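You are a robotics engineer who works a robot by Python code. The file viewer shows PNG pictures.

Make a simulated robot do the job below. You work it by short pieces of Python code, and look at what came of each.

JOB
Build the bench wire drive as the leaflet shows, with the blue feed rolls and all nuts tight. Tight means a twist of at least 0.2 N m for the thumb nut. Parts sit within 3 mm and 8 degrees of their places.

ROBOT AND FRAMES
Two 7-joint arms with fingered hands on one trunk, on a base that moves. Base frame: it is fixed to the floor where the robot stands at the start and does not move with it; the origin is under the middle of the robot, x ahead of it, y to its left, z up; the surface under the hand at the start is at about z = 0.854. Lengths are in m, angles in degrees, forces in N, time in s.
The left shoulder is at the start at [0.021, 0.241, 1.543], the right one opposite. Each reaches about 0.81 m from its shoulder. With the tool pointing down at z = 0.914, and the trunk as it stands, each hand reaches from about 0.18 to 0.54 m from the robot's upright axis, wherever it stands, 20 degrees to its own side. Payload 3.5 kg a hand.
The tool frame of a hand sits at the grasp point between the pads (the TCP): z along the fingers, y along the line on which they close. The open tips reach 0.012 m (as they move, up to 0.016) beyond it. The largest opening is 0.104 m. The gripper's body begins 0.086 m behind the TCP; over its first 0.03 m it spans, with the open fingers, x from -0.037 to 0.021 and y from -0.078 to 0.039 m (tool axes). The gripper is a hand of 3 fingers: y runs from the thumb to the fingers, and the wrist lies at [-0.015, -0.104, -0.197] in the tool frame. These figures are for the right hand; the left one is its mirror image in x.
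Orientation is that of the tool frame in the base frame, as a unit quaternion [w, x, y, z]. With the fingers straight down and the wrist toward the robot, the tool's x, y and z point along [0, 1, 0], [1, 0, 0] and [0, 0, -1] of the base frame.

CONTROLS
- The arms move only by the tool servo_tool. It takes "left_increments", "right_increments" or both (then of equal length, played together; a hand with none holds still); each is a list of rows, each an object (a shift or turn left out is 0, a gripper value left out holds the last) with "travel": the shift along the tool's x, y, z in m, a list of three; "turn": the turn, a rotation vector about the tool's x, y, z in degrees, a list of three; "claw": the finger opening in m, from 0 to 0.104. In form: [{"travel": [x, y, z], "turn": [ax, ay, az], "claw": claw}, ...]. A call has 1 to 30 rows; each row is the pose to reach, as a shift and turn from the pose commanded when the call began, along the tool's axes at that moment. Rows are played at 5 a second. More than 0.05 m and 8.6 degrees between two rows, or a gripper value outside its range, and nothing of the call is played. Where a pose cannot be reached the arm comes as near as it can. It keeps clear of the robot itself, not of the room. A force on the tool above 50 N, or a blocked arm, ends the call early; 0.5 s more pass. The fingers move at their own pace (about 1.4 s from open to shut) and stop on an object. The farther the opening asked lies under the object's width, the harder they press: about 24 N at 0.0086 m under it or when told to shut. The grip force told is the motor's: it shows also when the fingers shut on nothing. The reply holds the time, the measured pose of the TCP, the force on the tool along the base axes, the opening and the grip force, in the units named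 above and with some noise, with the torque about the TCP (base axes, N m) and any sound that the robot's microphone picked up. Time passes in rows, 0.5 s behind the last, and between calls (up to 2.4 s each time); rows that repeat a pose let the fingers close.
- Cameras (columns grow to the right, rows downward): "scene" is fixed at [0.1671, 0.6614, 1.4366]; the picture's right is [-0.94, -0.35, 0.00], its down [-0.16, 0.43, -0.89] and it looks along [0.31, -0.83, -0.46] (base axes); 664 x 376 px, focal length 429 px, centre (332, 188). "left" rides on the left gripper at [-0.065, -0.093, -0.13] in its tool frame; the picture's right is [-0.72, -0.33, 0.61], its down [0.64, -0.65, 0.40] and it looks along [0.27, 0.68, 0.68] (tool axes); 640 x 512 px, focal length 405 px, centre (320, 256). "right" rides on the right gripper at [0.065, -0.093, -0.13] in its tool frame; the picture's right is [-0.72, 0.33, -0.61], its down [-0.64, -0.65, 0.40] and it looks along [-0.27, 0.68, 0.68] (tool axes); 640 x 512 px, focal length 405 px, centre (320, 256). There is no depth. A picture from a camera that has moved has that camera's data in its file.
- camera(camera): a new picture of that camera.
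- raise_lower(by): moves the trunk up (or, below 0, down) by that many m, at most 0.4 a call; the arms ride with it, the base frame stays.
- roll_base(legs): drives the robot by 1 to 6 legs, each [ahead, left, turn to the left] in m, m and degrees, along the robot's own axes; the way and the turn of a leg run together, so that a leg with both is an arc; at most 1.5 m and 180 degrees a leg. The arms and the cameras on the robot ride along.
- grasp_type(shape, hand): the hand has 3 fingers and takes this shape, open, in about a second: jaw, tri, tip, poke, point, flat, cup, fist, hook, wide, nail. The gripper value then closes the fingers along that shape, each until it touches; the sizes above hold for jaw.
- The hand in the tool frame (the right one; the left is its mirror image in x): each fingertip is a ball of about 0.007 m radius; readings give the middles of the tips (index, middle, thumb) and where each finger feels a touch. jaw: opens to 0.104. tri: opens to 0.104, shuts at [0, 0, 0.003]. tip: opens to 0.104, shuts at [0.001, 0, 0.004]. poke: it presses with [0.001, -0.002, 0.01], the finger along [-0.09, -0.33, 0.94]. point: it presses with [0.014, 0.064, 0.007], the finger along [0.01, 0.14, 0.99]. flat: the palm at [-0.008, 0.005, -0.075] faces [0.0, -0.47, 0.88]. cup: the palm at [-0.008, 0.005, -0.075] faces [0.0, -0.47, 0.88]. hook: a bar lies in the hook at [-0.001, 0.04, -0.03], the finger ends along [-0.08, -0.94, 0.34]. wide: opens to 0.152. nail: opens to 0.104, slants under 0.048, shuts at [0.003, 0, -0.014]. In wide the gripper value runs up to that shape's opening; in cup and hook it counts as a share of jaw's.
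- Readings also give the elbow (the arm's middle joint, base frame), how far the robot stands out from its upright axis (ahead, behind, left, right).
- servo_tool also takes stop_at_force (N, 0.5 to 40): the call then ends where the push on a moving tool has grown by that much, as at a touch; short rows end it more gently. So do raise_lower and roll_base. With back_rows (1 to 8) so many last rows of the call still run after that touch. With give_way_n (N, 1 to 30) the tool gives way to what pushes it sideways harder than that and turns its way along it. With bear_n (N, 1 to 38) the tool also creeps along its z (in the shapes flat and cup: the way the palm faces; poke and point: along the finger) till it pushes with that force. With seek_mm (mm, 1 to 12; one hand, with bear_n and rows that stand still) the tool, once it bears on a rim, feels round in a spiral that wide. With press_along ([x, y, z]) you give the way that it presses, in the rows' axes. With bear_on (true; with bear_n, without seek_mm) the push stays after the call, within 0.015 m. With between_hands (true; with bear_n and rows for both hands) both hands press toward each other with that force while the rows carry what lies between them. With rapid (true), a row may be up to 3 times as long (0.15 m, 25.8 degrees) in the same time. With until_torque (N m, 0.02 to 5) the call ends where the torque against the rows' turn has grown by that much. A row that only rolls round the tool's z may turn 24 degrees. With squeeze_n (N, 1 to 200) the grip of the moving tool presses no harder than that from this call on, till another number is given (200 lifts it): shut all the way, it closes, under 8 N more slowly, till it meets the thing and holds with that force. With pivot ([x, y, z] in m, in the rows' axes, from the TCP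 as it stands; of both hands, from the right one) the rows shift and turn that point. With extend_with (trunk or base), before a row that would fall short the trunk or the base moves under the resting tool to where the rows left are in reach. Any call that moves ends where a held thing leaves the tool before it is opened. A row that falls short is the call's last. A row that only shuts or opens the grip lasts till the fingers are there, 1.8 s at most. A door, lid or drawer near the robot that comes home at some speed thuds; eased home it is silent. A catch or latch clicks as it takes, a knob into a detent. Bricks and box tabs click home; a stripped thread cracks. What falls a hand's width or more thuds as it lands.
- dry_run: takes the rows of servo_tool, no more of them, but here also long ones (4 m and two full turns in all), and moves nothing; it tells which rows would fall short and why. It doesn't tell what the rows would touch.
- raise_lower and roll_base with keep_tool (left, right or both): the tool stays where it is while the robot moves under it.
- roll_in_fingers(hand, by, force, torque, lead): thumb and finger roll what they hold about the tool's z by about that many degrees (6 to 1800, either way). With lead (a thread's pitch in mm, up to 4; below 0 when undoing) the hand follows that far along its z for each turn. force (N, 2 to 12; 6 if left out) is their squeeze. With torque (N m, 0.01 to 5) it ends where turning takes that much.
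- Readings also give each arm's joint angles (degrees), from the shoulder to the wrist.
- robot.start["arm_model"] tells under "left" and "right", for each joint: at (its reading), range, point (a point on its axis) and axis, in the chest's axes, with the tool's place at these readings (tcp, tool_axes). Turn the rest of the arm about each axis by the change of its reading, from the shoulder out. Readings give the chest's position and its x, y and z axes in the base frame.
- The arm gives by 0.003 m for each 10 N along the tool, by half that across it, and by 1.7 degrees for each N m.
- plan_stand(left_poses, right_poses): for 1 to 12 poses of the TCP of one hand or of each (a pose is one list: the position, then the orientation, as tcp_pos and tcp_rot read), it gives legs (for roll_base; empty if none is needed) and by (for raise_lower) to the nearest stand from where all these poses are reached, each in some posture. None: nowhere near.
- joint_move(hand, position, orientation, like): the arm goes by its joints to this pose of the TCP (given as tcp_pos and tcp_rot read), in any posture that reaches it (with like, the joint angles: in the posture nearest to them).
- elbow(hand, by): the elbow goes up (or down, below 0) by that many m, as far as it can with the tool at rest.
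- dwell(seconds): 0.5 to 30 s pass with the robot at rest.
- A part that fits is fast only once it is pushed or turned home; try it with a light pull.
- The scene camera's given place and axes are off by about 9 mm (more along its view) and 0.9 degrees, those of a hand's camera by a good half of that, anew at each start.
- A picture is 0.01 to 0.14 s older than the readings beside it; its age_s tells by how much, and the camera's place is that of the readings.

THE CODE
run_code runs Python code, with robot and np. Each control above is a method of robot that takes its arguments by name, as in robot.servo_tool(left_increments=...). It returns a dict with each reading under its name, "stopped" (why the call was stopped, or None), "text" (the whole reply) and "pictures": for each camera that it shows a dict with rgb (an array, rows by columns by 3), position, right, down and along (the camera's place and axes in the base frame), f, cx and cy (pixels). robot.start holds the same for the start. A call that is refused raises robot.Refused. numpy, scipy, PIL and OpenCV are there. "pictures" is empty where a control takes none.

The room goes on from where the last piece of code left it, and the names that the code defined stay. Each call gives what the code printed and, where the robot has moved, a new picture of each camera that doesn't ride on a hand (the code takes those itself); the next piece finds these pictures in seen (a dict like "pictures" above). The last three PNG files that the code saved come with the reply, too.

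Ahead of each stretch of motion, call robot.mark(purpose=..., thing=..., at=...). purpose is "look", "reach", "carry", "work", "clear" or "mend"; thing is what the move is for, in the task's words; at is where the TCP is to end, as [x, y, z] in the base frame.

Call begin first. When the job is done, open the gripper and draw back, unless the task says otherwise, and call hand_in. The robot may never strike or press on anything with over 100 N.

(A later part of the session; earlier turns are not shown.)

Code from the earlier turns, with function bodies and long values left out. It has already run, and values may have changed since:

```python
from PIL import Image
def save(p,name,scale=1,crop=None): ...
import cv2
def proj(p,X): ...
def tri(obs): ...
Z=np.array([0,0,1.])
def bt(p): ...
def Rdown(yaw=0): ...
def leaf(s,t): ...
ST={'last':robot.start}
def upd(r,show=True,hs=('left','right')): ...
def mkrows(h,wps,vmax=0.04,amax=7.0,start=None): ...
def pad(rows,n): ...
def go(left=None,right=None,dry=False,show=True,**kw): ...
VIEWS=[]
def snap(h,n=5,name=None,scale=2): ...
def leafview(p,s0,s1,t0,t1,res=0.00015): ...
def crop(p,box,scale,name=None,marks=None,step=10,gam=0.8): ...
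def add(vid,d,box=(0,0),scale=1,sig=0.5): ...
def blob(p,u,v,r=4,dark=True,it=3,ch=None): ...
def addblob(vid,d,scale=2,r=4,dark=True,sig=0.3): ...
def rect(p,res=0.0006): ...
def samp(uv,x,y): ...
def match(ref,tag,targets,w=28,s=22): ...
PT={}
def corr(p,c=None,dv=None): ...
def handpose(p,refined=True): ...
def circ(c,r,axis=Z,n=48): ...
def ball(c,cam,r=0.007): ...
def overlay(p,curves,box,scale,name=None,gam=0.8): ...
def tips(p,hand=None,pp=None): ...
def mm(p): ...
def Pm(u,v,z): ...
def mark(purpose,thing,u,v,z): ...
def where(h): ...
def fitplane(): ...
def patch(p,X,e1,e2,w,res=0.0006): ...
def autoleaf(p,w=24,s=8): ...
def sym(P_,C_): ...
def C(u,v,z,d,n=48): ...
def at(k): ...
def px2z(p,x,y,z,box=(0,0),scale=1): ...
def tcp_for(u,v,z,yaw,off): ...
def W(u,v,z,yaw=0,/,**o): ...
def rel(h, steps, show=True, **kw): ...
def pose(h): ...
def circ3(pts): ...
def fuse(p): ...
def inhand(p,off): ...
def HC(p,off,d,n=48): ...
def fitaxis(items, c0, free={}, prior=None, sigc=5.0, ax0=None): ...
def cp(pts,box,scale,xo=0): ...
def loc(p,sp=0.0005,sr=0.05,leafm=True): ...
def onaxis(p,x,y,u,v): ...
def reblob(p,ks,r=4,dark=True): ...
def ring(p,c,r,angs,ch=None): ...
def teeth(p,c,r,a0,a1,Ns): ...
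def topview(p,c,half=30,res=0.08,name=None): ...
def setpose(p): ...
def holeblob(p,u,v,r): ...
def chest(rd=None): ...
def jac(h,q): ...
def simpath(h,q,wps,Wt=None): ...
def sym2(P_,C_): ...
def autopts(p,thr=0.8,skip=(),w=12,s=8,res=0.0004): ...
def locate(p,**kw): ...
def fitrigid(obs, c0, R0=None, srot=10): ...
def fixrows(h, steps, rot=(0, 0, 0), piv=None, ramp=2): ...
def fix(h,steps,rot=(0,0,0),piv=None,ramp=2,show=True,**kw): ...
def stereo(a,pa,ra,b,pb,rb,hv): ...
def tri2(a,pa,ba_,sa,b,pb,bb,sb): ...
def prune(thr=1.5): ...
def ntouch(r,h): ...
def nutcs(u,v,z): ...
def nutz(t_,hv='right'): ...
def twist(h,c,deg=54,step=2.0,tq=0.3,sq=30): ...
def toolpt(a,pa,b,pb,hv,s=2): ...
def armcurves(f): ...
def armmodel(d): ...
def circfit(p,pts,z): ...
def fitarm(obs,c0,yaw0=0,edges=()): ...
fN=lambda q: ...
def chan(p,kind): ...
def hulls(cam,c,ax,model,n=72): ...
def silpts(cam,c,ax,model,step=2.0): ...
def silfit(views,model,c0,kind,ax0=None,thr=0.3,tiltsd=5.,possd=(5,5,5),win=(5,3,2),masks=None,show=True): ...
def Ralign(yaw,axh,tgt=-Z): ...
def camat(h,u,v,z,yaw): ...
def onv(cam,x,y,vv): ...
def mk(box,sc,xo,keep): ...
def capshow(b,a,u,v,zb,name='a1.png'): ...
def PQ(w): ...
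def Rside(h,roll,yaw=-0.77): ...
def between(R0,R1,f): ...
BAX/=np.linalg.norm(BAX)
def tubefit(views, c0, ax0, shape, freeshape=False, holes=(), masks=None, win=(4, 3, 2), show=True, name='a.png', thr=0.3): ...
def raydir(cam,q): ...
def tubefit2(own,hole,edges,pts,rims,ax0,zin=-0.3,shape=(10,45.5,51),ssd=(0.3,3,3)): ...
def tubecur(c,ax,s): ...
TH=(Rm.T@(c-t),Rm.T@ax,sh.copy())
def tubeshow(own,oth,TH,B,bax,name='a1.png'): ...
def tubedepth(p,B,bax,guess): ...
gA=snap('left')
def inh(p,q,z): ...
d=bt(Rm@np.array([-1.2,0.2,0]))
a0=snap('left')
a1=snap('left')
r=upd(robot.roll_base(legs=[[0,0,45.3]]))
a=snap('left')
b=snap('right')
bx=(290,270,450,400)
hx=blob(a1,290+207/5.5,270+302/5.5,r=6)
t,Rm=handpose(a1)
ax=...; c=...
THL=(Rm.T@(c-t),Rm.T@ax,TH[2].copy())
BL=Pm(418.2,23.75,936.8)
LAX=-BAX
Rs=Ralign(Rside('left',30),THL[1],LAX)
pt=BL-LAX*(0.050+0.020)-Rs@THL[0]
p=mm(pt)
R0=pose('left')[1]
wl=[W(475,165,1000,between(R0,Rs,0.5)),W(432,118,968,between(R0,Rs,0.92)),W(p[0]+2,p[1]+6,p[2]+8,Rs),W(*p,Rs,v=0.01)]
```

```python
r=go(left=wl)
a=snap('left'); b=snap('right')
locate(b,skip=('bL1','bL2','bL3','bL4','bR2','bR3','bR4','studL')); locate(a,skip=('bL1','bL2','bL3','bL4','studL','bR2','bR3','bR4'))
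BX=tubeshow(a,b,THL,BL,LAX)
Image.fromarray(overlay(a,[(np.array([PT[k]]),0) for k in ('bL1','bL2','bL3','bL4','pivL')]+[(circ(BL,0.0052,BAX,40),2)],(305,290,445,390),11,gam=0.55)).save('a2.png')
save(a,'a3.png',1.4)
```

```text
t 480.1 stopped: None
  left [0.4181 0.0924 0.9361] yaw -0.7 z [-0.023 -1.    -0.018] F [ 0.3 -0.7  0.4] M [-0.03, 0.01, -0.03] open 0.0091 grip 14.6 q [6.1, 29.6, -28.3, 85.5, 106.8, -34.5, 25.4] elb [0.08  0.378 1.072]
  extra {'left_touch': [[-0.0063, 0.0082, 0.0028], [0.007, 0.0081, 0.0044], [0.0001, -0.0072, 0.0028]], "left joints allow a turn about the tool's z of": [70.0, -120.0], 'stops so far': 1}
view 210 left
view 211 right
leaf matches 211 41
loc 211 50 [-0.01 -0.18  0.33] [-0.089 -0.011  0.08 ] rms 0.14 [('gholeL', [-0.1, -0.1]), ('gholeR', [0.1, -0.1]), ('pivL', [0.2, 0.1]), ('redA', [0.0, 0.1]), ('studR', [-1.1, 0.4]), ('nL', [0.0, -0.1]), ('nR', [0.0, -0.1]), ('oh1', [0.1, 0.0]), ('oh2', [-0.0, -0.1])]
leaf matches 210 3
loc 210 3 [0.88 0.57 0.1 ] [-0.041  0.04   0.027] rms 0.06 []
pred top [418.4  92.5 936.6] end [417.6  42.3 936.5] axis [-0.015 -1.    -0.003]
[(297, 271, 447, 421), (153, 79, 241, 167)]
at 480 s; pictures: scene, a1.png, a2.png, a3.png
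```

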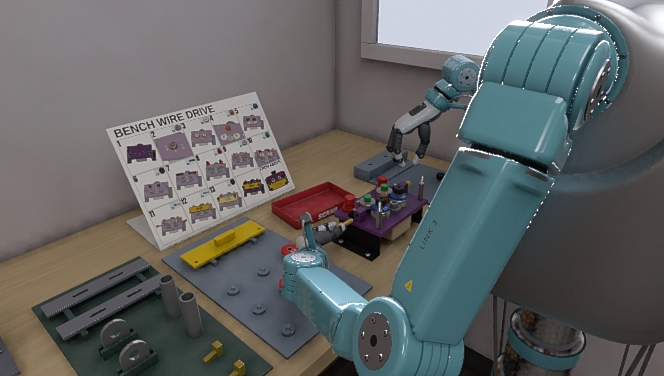

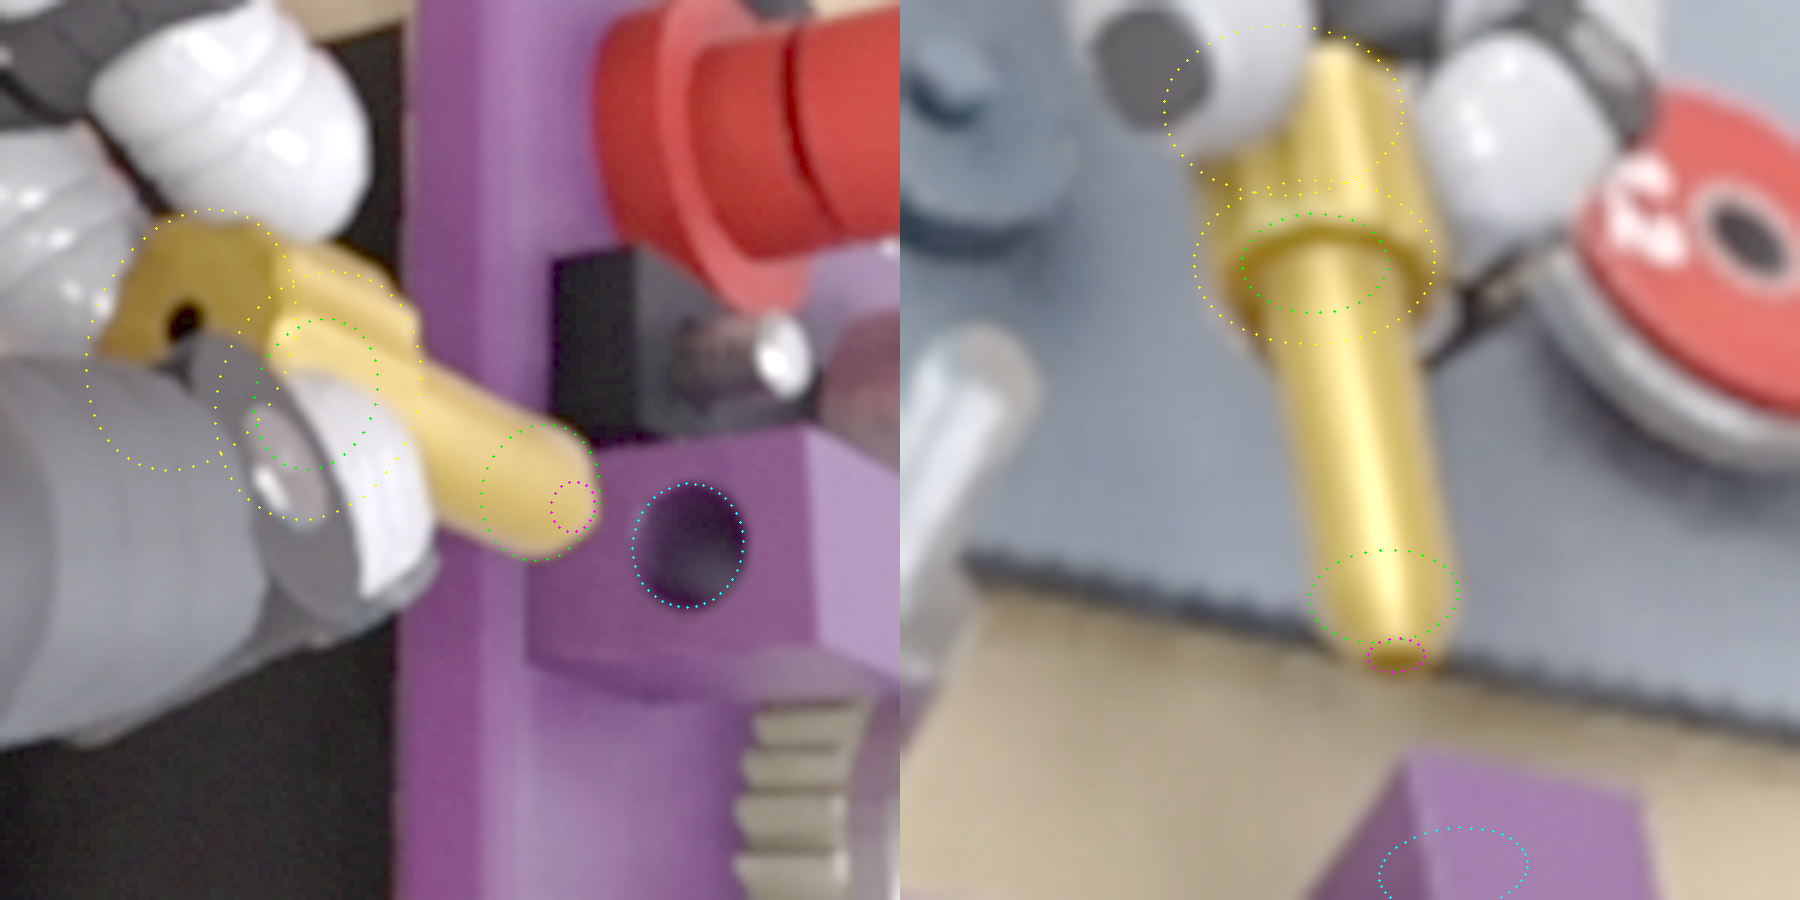

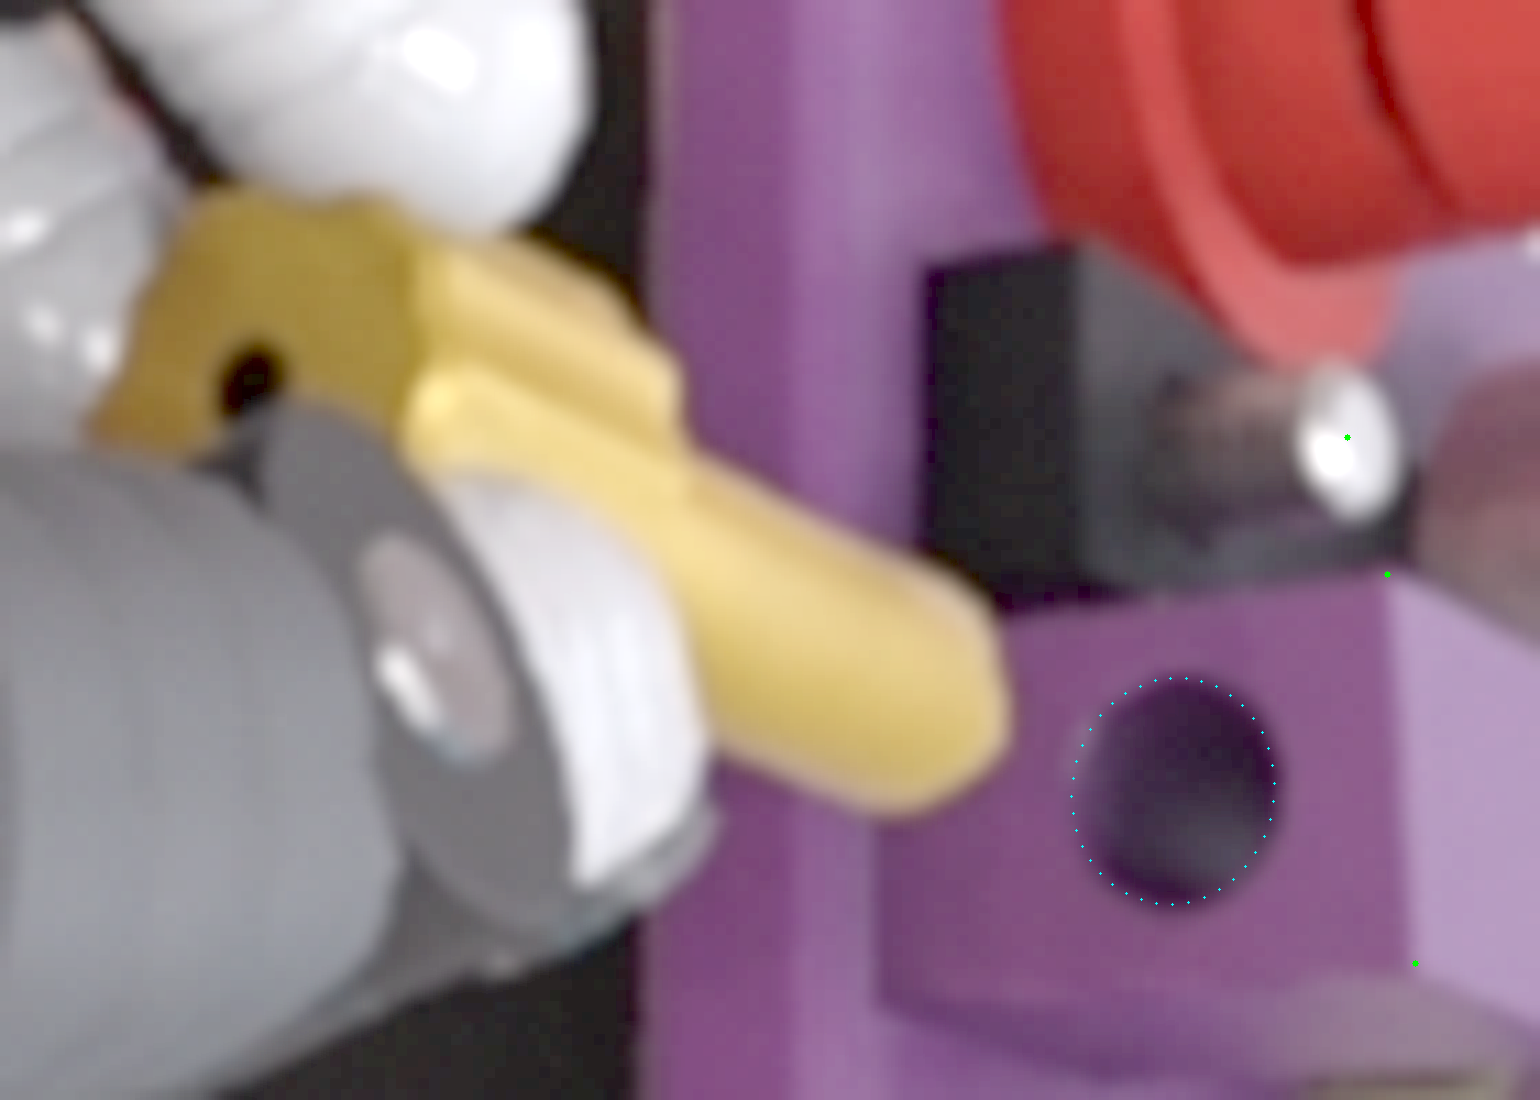

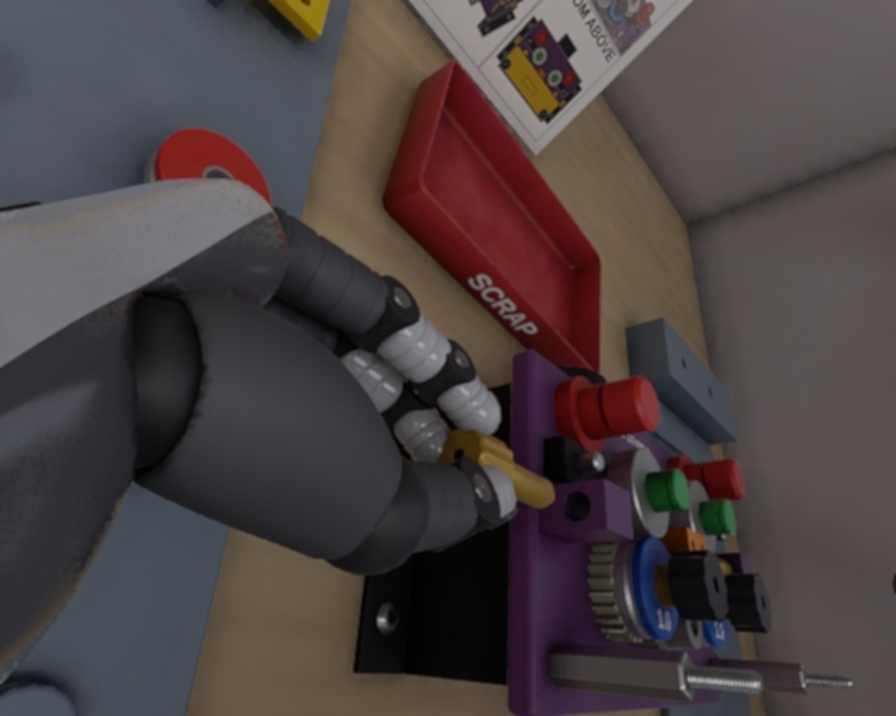

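```python
mark('work','brass tube',418.4,38.5,937)
st=[(0.7-0.0135*k,-k,0.5) for k in (7,14,18,21,24,27,31,36,41,46,49,52,54,56)]
r=rel('left',st,stop_at_force=4)
a=snap('left'); b=snap('right')
locate(b,skip=('bL1','bL2','bL3','bL4','bR2','bR3','bR4','studL')); locate(a,skip=('bL1','bL2','bL3','bL4','studL','bR2','bR3','bR4'))
BX=tubeshow(a,b,THL,BL,LAX)
```

```text
t 483.8 stopped: stopped in row 14 (left hand): the force on the tool changed by as much as was asked; the commanded pose now lies on the row's line, as far along as the tool got
  left [0.4178 0.0394 0.9376] yaw -0.7 z [-0.023 -1.    -0.018] F [-1.   2.  -0.6] M [-0.01, -0.01, 0.01] open 0.0087 grip 15.3 q [8.3, 25.9, -34.3, 86.6, 99.1, -28.5, 32.3] elb [0.088 0.356 1.066]
  extra {'left_touch': [[-0.0063, 0.0068, 0.0027], [0.0057, 0.008, 0.0056], [0.0013, -0.0083, 0.0032]], "left joints allow a turn about the tool's z of": [70.0, -120.0], 'stops so far': 1, 'stopped in row 14 (left hand)': "the force on the tool changed by as much as was asked; the commanded pose now lies on the row's line, as far along as the tool got"}
view 212 left
view 213 right
leaf matches 213 41
loc 213 49 [-0.03 -0.02  0.14] [-0.01  -0.022 -0.02 ] rms 0.14 [('gholeL', [-0.1, -0.1]), ('gholeR', [0.1, 0.1]), ('pivL', [0.2, 0.1]), ('studR', [-1.0, 0.4]), ('nL', [0.1, 0.0]), ('nR', [0.0, -0.1]), ('oh1', [0.1, 0.1]), ('oh2', [-0.0, -0.1])]
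leaf matches 212 0
loc 212 5 [ 0.3   0.09 -0.07] [-0.018  0.005  0.034] rms 0.94 [('redA', [0.1, -0.1]), ('studR', [-0.2, -0.6]), ('scr3', [0.2, 2.9]), ('nL', [-0.1, -0.1]), ('nR', [0.1, 0.4])]
pred top [418.1  40.6 937.6] end [417.3  -9.6 937.4] axis [-0.015 -1.    -0.004]
[(297, 271, 447, 421), (163, 134, 257, 228)]
at 484 s; pictures: scene, a1.png
```

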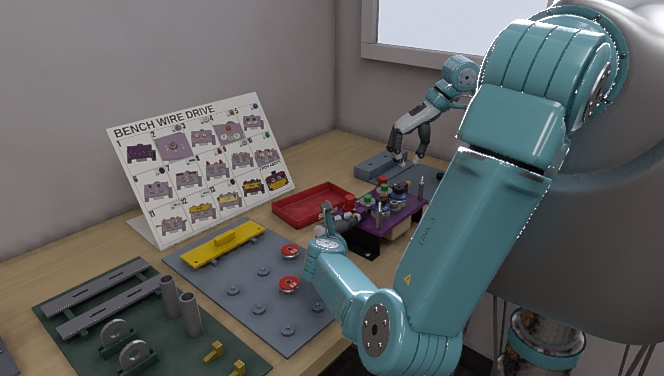

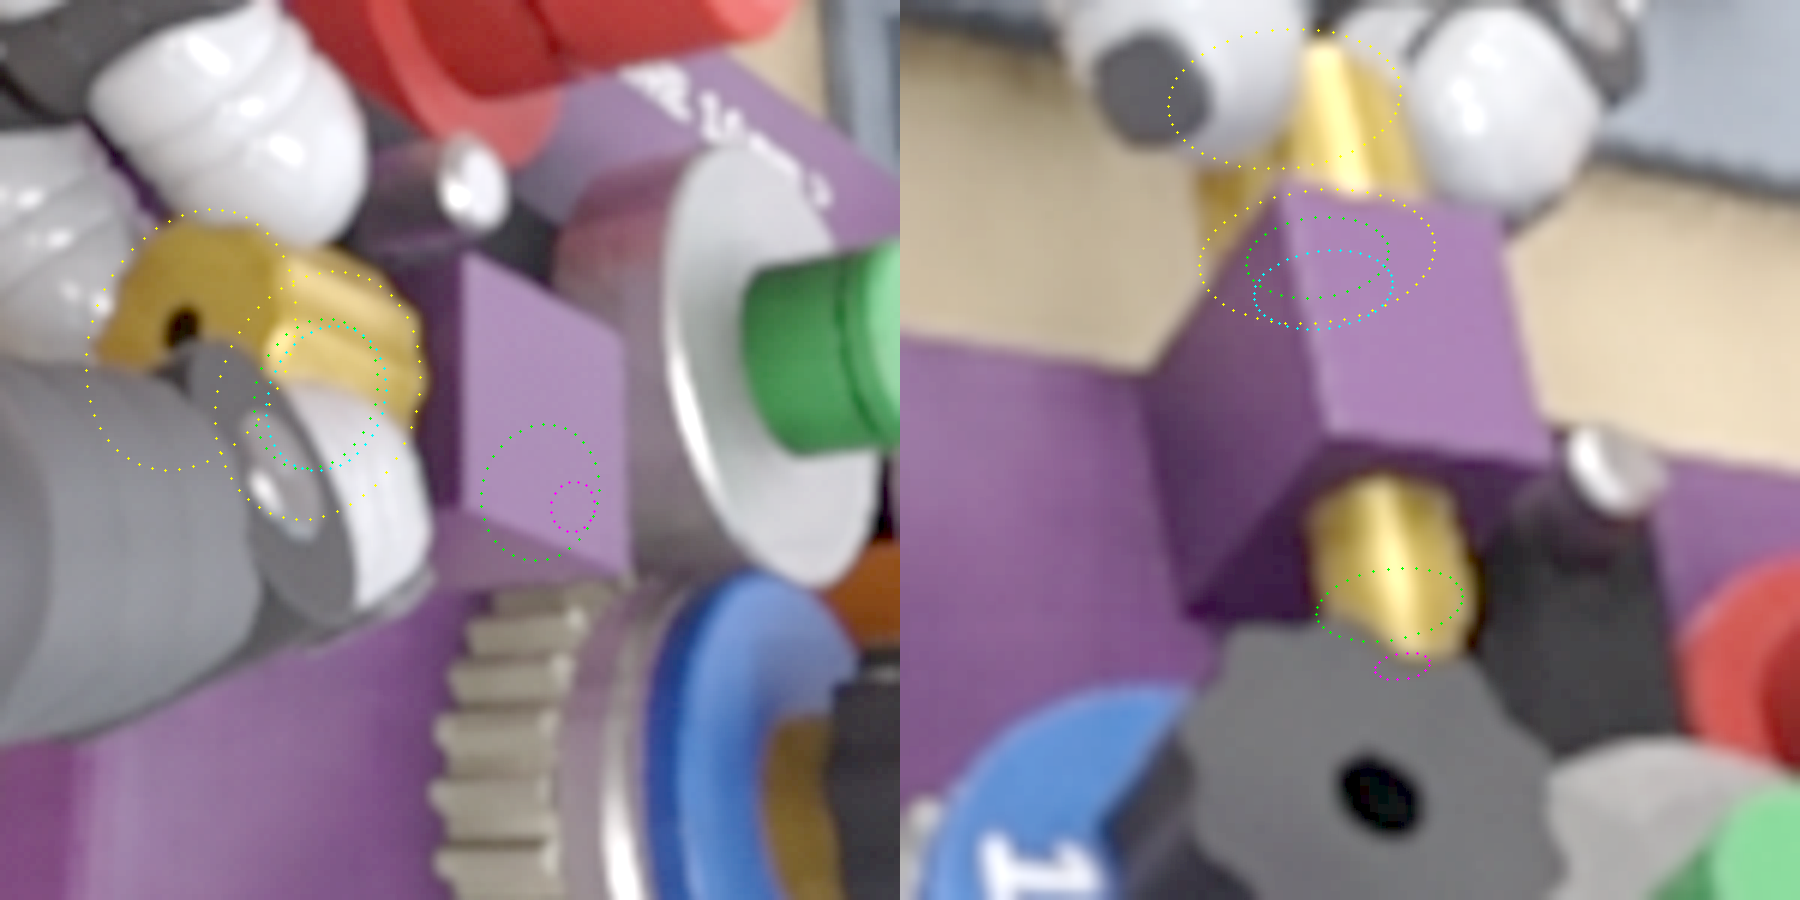

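```python
r=rel('left',[(0.3,-k,-0.3) for k in (2,4,5.5,5.5)])
a=snap('left'); locate(a,skip=('bL1','bL2','bL3','bL4','studL','bR2','bR3','bR4','scr3'))
tubedepth(a,BL,LAX,(297+182/6,271+325/6))
```

```text
t 484.7 stopped: None
  left [0.418  0.039  0.9365] yaw -0.5 z [-0.021 -1.    -0.022] F [-2.2  9.1  1.7] M [-0.01, 0.0, 0.01] open 0.0093 grip 15.6 q [8.5, 25.8, -34.6, 86.7, 98.5, -28.0, 33.0] elb [0.085 0.356 1.065]
  extra {'left_touch': [[-0.0055, 0.007, 0.0028], [0.0061, 0.0081, 0.0053], [0.0008, -0.0085, 0.0027]], "left joints allow a turn about the tool's z of": [70.0, -120.0], 'stops so far': 1}
view 214 left
leaf matches 214 0
loc 214 2 [0.66 0.21 0.1 ] [-0.006  0.02  -0.04 ] rms 0.09 [('redA', [-0.0, 0.1]), ('nL', [0.1, -0.1])]
hole px [326.8 328.4] top at -16.06 miss [-0.27  0.   -0.13]
at 485 s; pictures: scene
```

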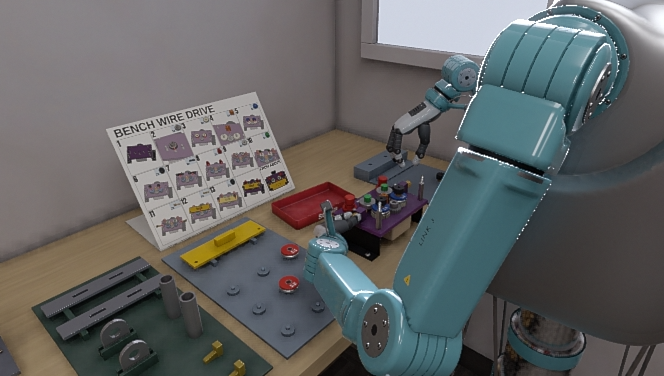

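```python
b1x=(310,220,590,440); b2x=(265,10,355,160)
Image.fromarray(crop(gA,b1x,5.5,gam=0.7)).save('a1.png')
Image.fromarray(crop(VIEWS[209],b2x,8,gam=0.7)).save('a2.png')
print(at('gholeL'),at('gholeR'),at('studL'),at('studR'),np.linalg.norm(at('gholeL')-at('gholeR')),np.linalg.norm(at('studL')-at('studR')))
```

```text
[626.7429 315.4779 876.8757] [624.5041 143.6343 876.8785] [365.948   13.9141 986.5623] [ 363.6195 -157.9884  986.7903] 171.85810503135244 171.9185134728347
at 485 s; pictures: a1.png, a2.png
```

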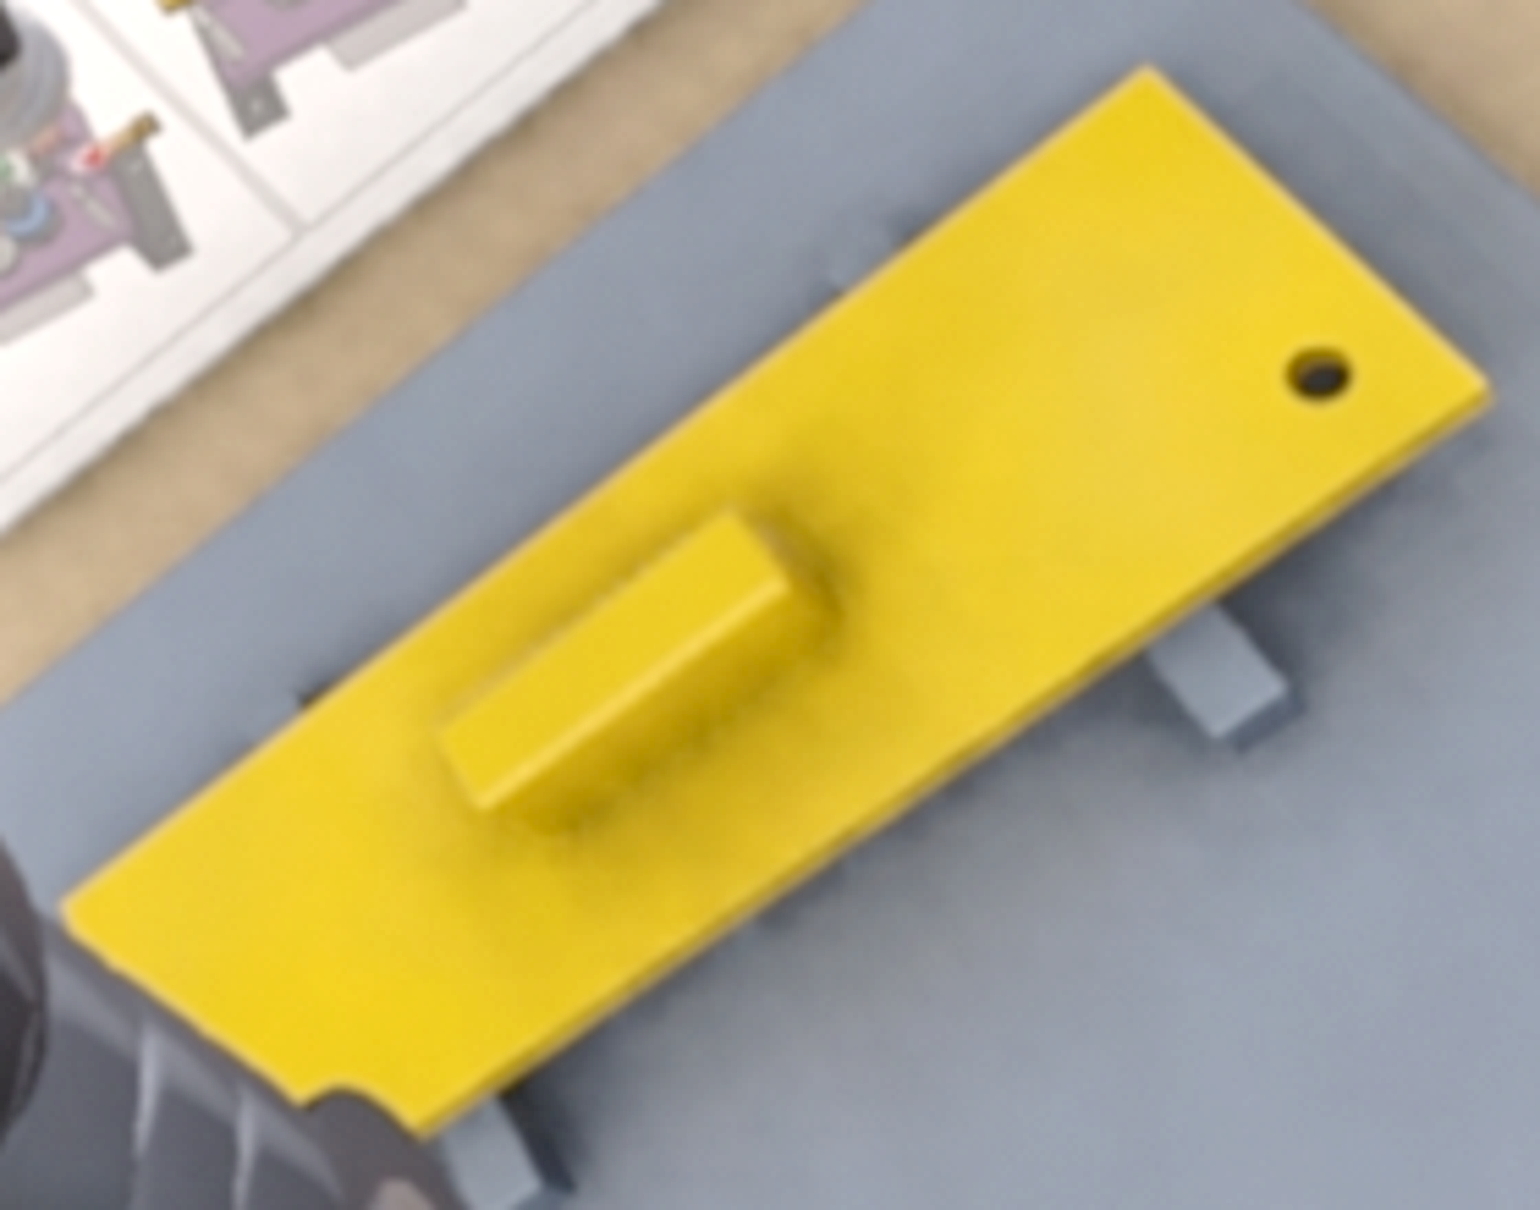

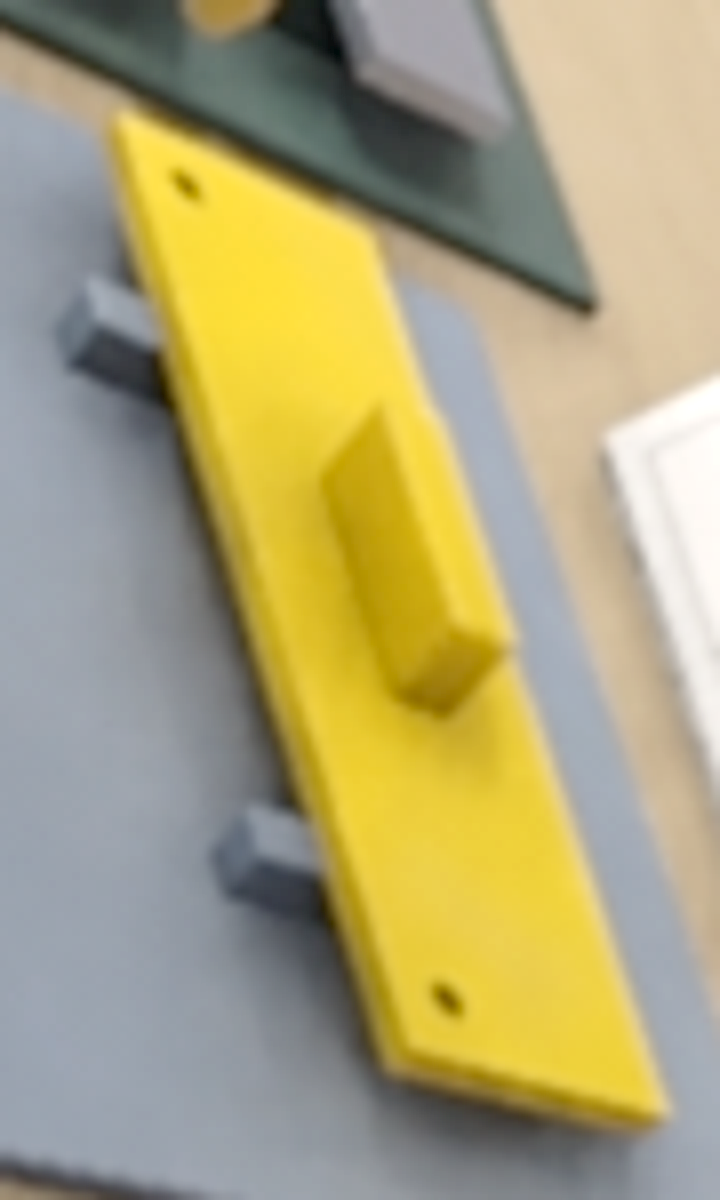

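```python
g2=VIEWS[209]
prs={'nearR':((1490,383),(408,1050)),'farR':((1148,63),(672,1108)),'farL':((60,907),(372,234)),'hNR':((788,578),(456,626)),'hFR':((733,509),(513,643)),'hNL':((482,808),(383,396)),'hFL':((436,738),(436,412)),'holeR':((1319,373),(447,997))}
GP={}
for k,(p1,p2) in prs.items():
    X,e=tri([(corr(gA),*cp([p1],b1x,5.5)[0]),(corr(g2),*cp([p2],b2x,8)[0])]); GP[k]=mm(X); print(k,mm(X),e)
print('nearL',px2z(g2,120,111,877,b2x,8),'holeL',px2z(g2,186,184,877,b2x,8))
print('hole dia',np.linalg.norm(px2z(gA,1286,373,877,b1x,5.5)-px2z(gA,1352,373,877,b1x,5.5)))
for z in (872,873,874): print(z,px2z(g2,388,1075,z,b2x,8))
```

```text
nearR [612.7 131.6 876.4] [array([0.1, 0.3]), array([0.1, 0.1])]
farR [669.2 131.1 878.8] [array([0.1, 0.4]), array([0.2, 0.1])]
farL [673.2 327.1 876.6] [array([ 0. , -0.6]), array([-0.3, -0.2])]
hNR [634.6 205.1 895.5] [array([0.1, 1. ]), array([0.5, 0.2])]
hFR [646.2 205.2 896.2] [array([0. , 0.4]), array([0.2, 0.1])]
hNL [635.  253.4 895.9] [array([0. , 0.2]), array([0.1, 0.1])]
hFL [646.1 253.9 896.8] [array([0., 0.]), array([0., 0.])]
holeR [624.5 143.6 877.4] [array([0.1, 0.3]), array([0.2, 0.1])]
nearL [615.7 327.2 877. ] holeL [626.4 315.7 877. ]
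hole dia 6.801470429252776
872 [611.2 129.8 872. ]
873 [610.1 128.9 873. ]
874 [608.9 127.9 874. ]
at 485 s; pictures: none, as the robot has not moved
```

```python
q=ST['last']['right_joint angles']; ql=ST['last']['left_joint angles']
for (u,v,z,yaw) in ((400,-270,1000,50),(420,-260,990,60),(430,-250,980,65),(440,-240,960,60),(450,-245,1000,55),(400,-250,960,55),(380,-250,960,50)):
    o=simpath('right',q,[W(u,v,z,yaw)]); cm=camat('right',u,v,z,yaw)
    print((u,v,z,yaw),o[-1][0],o[-1][1],mm(cm['position']),[proj(cm,Pm(*x)).round(0).tolist() for x in ((363.6,-158,993),(365.9,13.9,993),(363.6,-158,968))])
Rn=pose('left')[1]; R1=Rdown(-0.75)
wl=[W(430,100,965,between(Rn,R1,0.12)),W(530,175,985,between(Rn,R1,0.62)),W(625,222,960,R1),W(640.6,229.5,918,R1),W(640.6,229.5,891,R1),W(635,225,950,R1),W(520,80,1030,R1),W(380,-72.3,1030,R1),W(380,-72.3,985,R1)]
for o in simpath('left',ql,wl): print(o[0].tolist(),o[1].tolist())
```

```text
(400, -270, 1000, 50) [  9.7  49.9 -11.7 115.2  66.7 -69.7 -23.2] [  90.6 -466.5 1146.7] [ 290.3 -298.7 1129.6] [[196.0, 111.0], [171.0, -106.0], [176.0, 142.0]]
(420, -260, 990, 60) [ 18.   46.7 -17.5 106.2  71.7 -72.7 -36.2] [ 121.3 -452.8 1142.1] [ 316.9 -307.3 1119.6] [[203.0, 98.0], [221.0, -89.0], [181.0, 132.0]]
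(430, -250, 980, 65) [ 22.   44.1 -20.8 101.2  73.  -73.9 -42.4] [ 137.5 -441.9 1138.3] [ 331.5 -306.1 1109.6] [[208.0, 88.0], [247.0, -85.0], [185.0, 125.0]]
(440, -240, 960, 60) [ 21.5  41.6 -22.6  99.5  68.  -70.1 -38.2] [ 138.4 -431.3 1128.7] [ 336.9 -287.3 1089.6] [[180.0, 55.0], [210.0, -151.0], [156.0, 103.0]]
(450, -245, 1000, 55) [ 23.8  42.2 -19.7 103.4  66.3 -74.3 -29.9] [ 146.5 -434.7 1135.9] [ 343.2 -283.1 1129.6] [[96.0, 114.0], [125.0, -118.0], [82.0, 151.0]]
(400, -250, 960, 55) [ 10.9  47.  -18.1 110.2  65.6 -66.  -30. ] [  95.8 -453.7 1134.1] [ 293.2 -288.1 1089.6] [[261.0, 86.0], [239.0, -132.0], [232.0, 125.0]]
(380, -250, 960, 50) [  4.6  48.8 -15.6 116.4  61.  -63.4 -22. ] [  73.  -461.2 1136.7] [ 270.3 -278.7 1089.6] [[287.0, 101.0], [234.0, -134.0], [256.0, 137.0]]
[12.8, 38.7, -35.8, 95.3, 89.4, -30.6, 45.5] [100.1, 417.1, 1101.6]
[41.4, 40.2, -47.0, 89.7, 56.5, -54.3, 51.6] [201.6, 421.0, 1161.8]
[56.8, 27.1, -59.7, 65.3, 35.6, -55.6, 36.7] [269.4, 357.7, 1187.7]
[56.8, 21.4, -60.3, 50.1, 37.1, -46.1, 30.9] [277.6, 329.4, 1181.7]
[56.1, 18.2, -60.6, 42.5, 37.7, -40.9, 28.6] [279.2, 312.9, 1176.0]
[57.5, 24.9, -59.8, 59.4, 36.5, -52.6, 34.1] [274.7, 346.8, 1188.1]
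[55.4, 21.9, -62.9, 98.3, 24.3, -85.8, 59.9] [272.4, 331.2, 1174.9]
[50.6, -0.7, -75.4, 105.0, 11.1, -107.6, 77.8] [263.2, 210.9, 1143.4]
[47.3, 0.7, -78.9, 100.9, 8.0, -101.0, 79.5] [251.1, 217.8, 1129.2]
at 485 s; pictures: none, as the robot has not moved
```

```python
for (u,v,z,yaw) in ((390,-265,1000,15),(390,-265,1000,25),(390,-265,990,30),(410,-260,990,30),(420,-260,990,35),(400,-280,990,15),(400,-290,990,5),(359.2,-306,880,-15),(430,-396,880,-20)):
    o=simpath('right',q,[W(u,v,z,yaw)]); cm=camat('right',u,v,z,yaw)
    print((u,v,z,yaw),o[-1][0],o[-1][1],mm(cm['position']),[proj(cm,Pm(*x)).round(0).tolist() for x in ((363.6,-158,993),(365.9,13.9,993),(363.6,-158,968),(395.8,-108,965),(415,-177,937))])
```

```text
(390, -265, 1000, 15) [  1.2  41.9  -8.8 129.3  33.5 -76.7  17.9] [  60.7 -437.5 1112.1] [ 283.7 -225.6 1129.6] [[84.0, 158.0], [-255.0, -267.0], [70.0, 193.0], [63.0, 83.0], [171.0, 217.0]]
(390, -265, 1000, 25) [  1.8  45.3  -8.4 126.7  43.  -72.4   7.7] [  63.6 -450.8 1124.6] [ 278.4 -244.6 1129.6] [[123.0, 138.0], [-75.0, -211.0], [107.0, 172.0], [120.0, 81.0], [197.0, 214.0]]
(390, -265, 990, 30) [  1.7  46.4  -9.3 124.1  46.9 -69.1   1.6] [  63.4 -454.9 1128.7] [ 277.1 -254.4 1119.6] [[151.0, 116.0], [-5.0, -211.0], [132.0, 153.0], [152.0, 69.0], [217.0, 207.0]]
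(410, -260, 990, 30) [  6.9  44.2 -12.  120.3  46.5 -70.4   0.6] [  82.7 -445.6 1122.8] [ 297.1 -249.4 1119.6] [[104.0, 127.0], [-60.0, -231.0], [88.0, 166.0], [117.0, 74.0], [191.0, 220.0]]
(420, -260, 990, 35) [ 10.2  44.5 -13.4 116.5  51.4 -69.8  -6. ] [  94.7 -446.1 1126.2] [ 306.6 -259.3 1119.6] [[96.0, 117.0], [-20.0, -217.0], [81.0, 157.0], [122.0, 72.0], [186.0, 221.0]]
(400, -280, 990, 15) [  1.   42.5  -7.8 125.4  35.3 -73.5  15.2] [  60.2 -440.6 1114.7] [ 293.7 -240.6 1119.6] [[31.0, 111.0], [-358.0, -374.0], [22.0, 156.0], [21.0, 41.0], [144.0, 192.0]]
(400, -290, 990, 5) [  0.   39.9  -6.9 127.   27.6 -77.4  23.7] [  56.  -430.5 1105.7] [ 302.1 -232.7 1119.6] [[-55.0, 123.0], [-814.0, -550.0], [-54.0, 171.0], [-83.0, 33.0], [95.0, 188.0]]
(359.2, -306, 880, -15) [-14.3  27.5  -7.7 118.8   1.8 -65.8  38.1] [ -13.4 -375.8 1074.2] [ 286.8 -218.7 1009.6] [[-320.0, -844.0], [2005.0, 1751.0], [-221.0, -361.0], [-551.0, -781.0], [91.0, -91.0]]
(430, -396, 880, -20) [ -1.7  31.5  -1.8 101.   13.  -61.8  31.6] [  47.3 -396.4 1081.1] [ 365.5 -302.7 1009.6] [[1157.0, 569.0], [1058.0, 578.0], [1630.0, 597.0], [1838.0, 942.0], [-3380.0, -1310.0]]
at 485 s; pictures: none, as the robot has not moved
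```

```python
wr=[W(380,-195,1025,5),W(365,-280,1000,-15),W(359.2,-306,945,-15)]
for o in simpath('right',q,wr): print(o[0].tolist(),o[1].tolist())
wl=[W(430,100,965,between(Rn,R1,0.12)),W(530,175,985,between(Rn,R1,0.62),claw=0.030),W(625,222,960,R1),W(640.6,229.5,925,R1),W(640.6,229.5,912,R1,v=0.01)]
mark('clear','brass tube',418.4,68,938)
r=rel('left',[(0,3,0),(0,5.3,0),(0,5.3,0,0.018),(0,5.3,0,0.018),(0,14,0.5),(0.4,34,2)])
a=snap('left'); b=snap('right')
locate(b,skip=('bL1','bL2','bL3','bL4','bR2','bR3','bR4','studL','studR')); locate(a,skip=('bL1','bL2','bL3','bL4','studL','bR2','bR3','bR4','scr3','studR'))
cur=[(np.array([PT[k]]),0) for k in ('bL1','bL2','bL3','bL4','pivL')]+[(circ(BL,0.0088,BAX,60),2),(circ(BL+BAX*0.0158,0.0088,BAX,60),1)]
qa=proj(corr(a),BL); qb=proj(corr(b),BL)
Image.fromarray(np.hstack([overlay(a,cur,(int(qa[0])-50,int(qa[1])-50,int(qa[0])+40,int(qa[1])+40),10,gam=0.55),overlay(b,cur,(int(qb[0])-37,int(qb[1])-35,int(qb[0])+38,int(qb[1])+40),12,gam=0.55)])).save('a1.png')
go(left=wl,right=wr,dry=True)
```

```text
[10.1, 30.0, -22.1, 136.7, 15.1, -95.4, 32.9] [98.9, -380.9, 1079.4]
[-2.8, 33.7, -10.4, 137.1, 9.1, -92.6, 42.9] [42.3, -402.6, 1084.8]
[-11.5, 35.2, -7.8, 129.8, 7.8, -77.8, 42.7] [5.2, -410.7, 1092.1]
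t 487.2 stopped: None
  left [0.4193 0.0671 0.9398] yaw -0.6 z [-0.023 -1.    -0.021] F [0.4 0.7 0.1] M [-0.04, 0.0, 0.01] open 0.0154 grip 0.1 q [6.9, 28.0, -30.8, 86.7, 102.7, -31.7, 29.3] elb [0.079 0.371 1.071]
  extra {"left joints allow a turn about the tool's z of": [70.0, -120.0], 'stops so far': 1}
view 215 left
view 216 right
leaf matches 216 41
loc 216 48 [ 0.83  0.63 -0.38] [0.036 0.012 0.004] rms 0.09 [('gholeL', [-0.1, -0.1]), ('gholeR', [0.1, -0.1]), ('pivL', [0.1, -0.0]), ('nL', [0.1, -0.0]), ('nR', [0.1, 0.0]), ('oh1', [-0.1, 0.2]), ('oh2', [-0.0, -0.0])]
leaf matches 215 0
loc 215 2 [ 0.13  0.7  -0.61] [-0.021  0.007  0.017] rms 0.08 [('redA', [0.0, -0.0]), ('nL', [0.0, 0.1])]
18 every row is in reach
left fingertips at the last pose, as now bent (base frame): [[0.692, -0.023, 0.907], [0.698, -0.006, 0.907], [0.664, -0.003, 0.908]]
right fingertips at the last pose, as now bent (base frame): [[0.248, -0.415, 0.942], [0.238, -0.429, 0.942], [0.216, -0.403, 0.943]]
at 487 s; pictures: scene, a1.png
```

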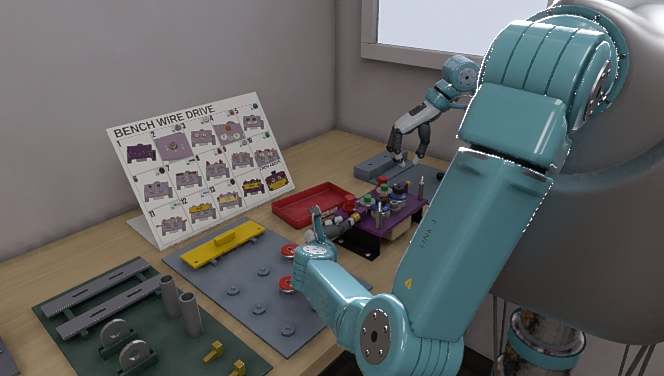

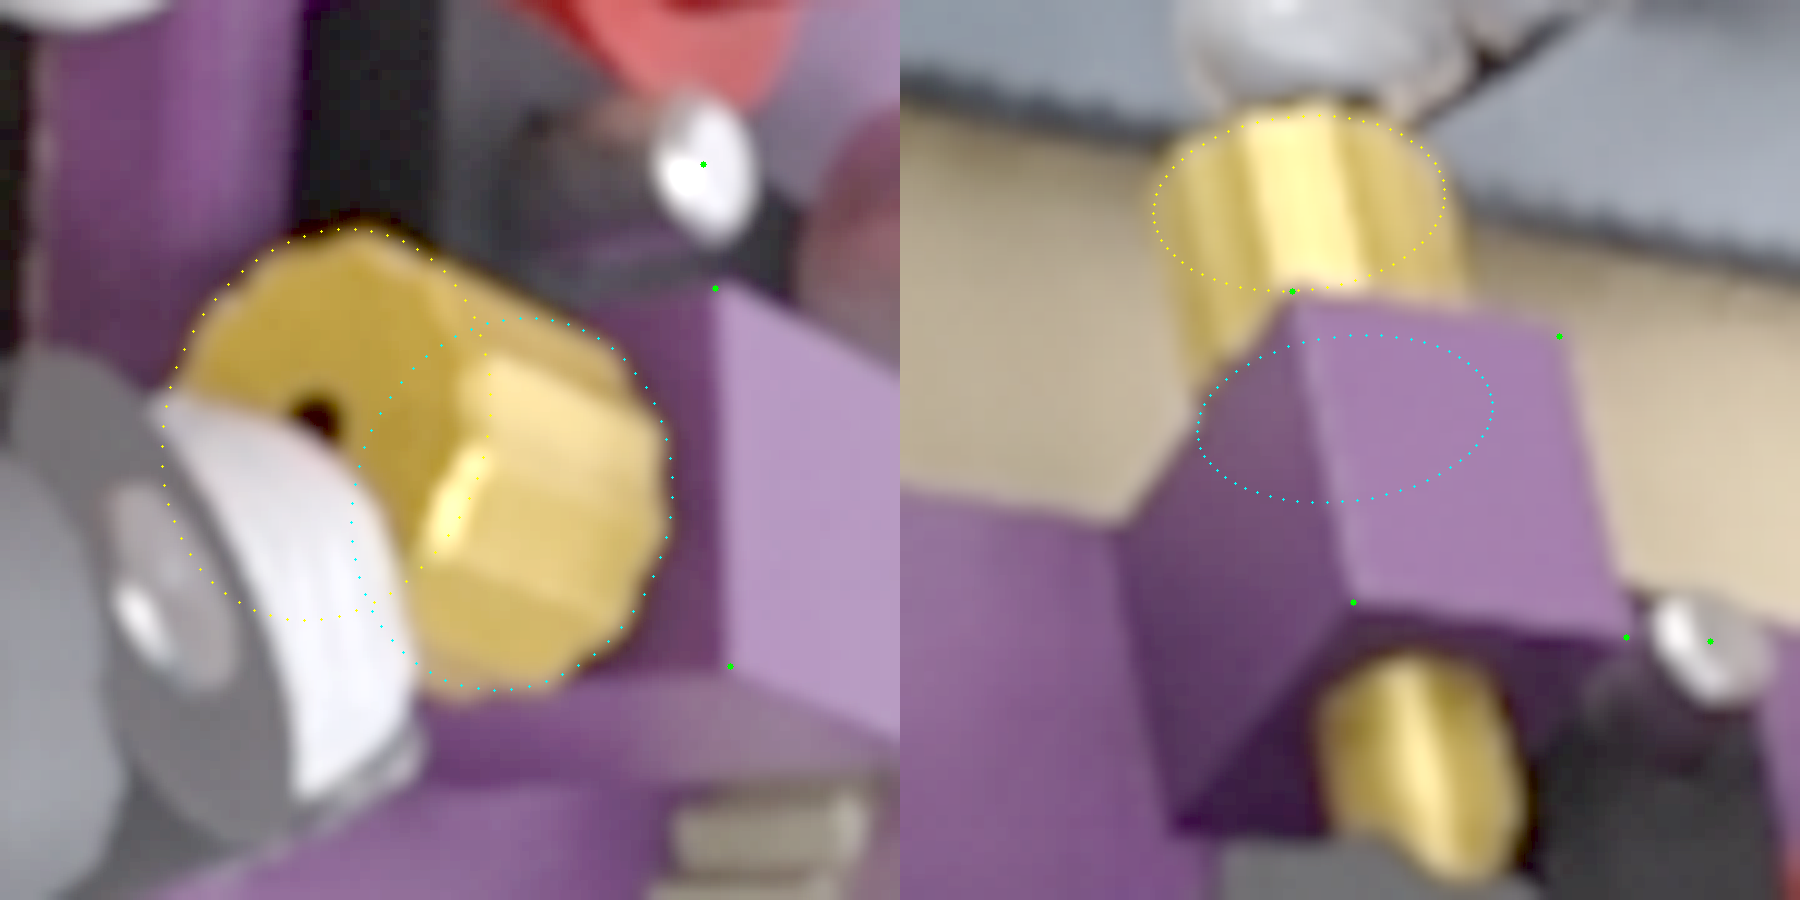

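```python
ims=[];SB={}
lst=[('studR',v) for v in (187,200,188,216,210,184)]+[('studL',v) for v in (210,215,188,216,187,184)]
for nm,vid in lst:
    p=VIEWS[vid]; cam=corr(p); X=PT[nm]-Z*0.008; q=proj(cam,X); hw=int(405*0.017/((X-cam['position'])@cam['along'])); box=(int(q[0])-hw,int(q[1])-hw,int(q[0])+hw,int(q[1])+hw); SB[(nm,vid)]=box
    cur=[(circ(PT[nm],0.003,Z,24),0),(circ(PT[nm]-Z*0.0187,0.003,Z,24),2)]
    im=cv2.resize(overlay(p,cur,box,450/(2*hw),gam=0.6),(450,450)); cv2.putText(im,nm+str(vid),(5,25),0,0.7,(255,255,0),2); ims.append(im)
Image.fromarray(np.vstack([np.hstack(ims[0:4]),np.hstack(ims[4:8]),np.hstack(ims[8:12])])).save('a1.png'); print(SB)
```

```text
{('studR', 187): (96, 455, 172, 531), ('studR', 200): (111, 464, 199, 552), ('studR', 188): (432, 33, 490, 91), ('studR', 216): (173, 405, 249, 481), ('studR', 210): (570, 463, 618, 511), ('studR', 184): (525, -82, 581, -26), ('studL', 210): (479, 444, 561, 526), ('studL', 215): (450, 442, 540, 532), ('studL', 188): (385, 317, 461, 393), ('studL', 216): (127, 94, 185, 152), ('studL', 187): (40, 461, 86, 507), ('studL', 184): (500, 156, 572, 228)}
at 487 s; pictures: a1.png
```

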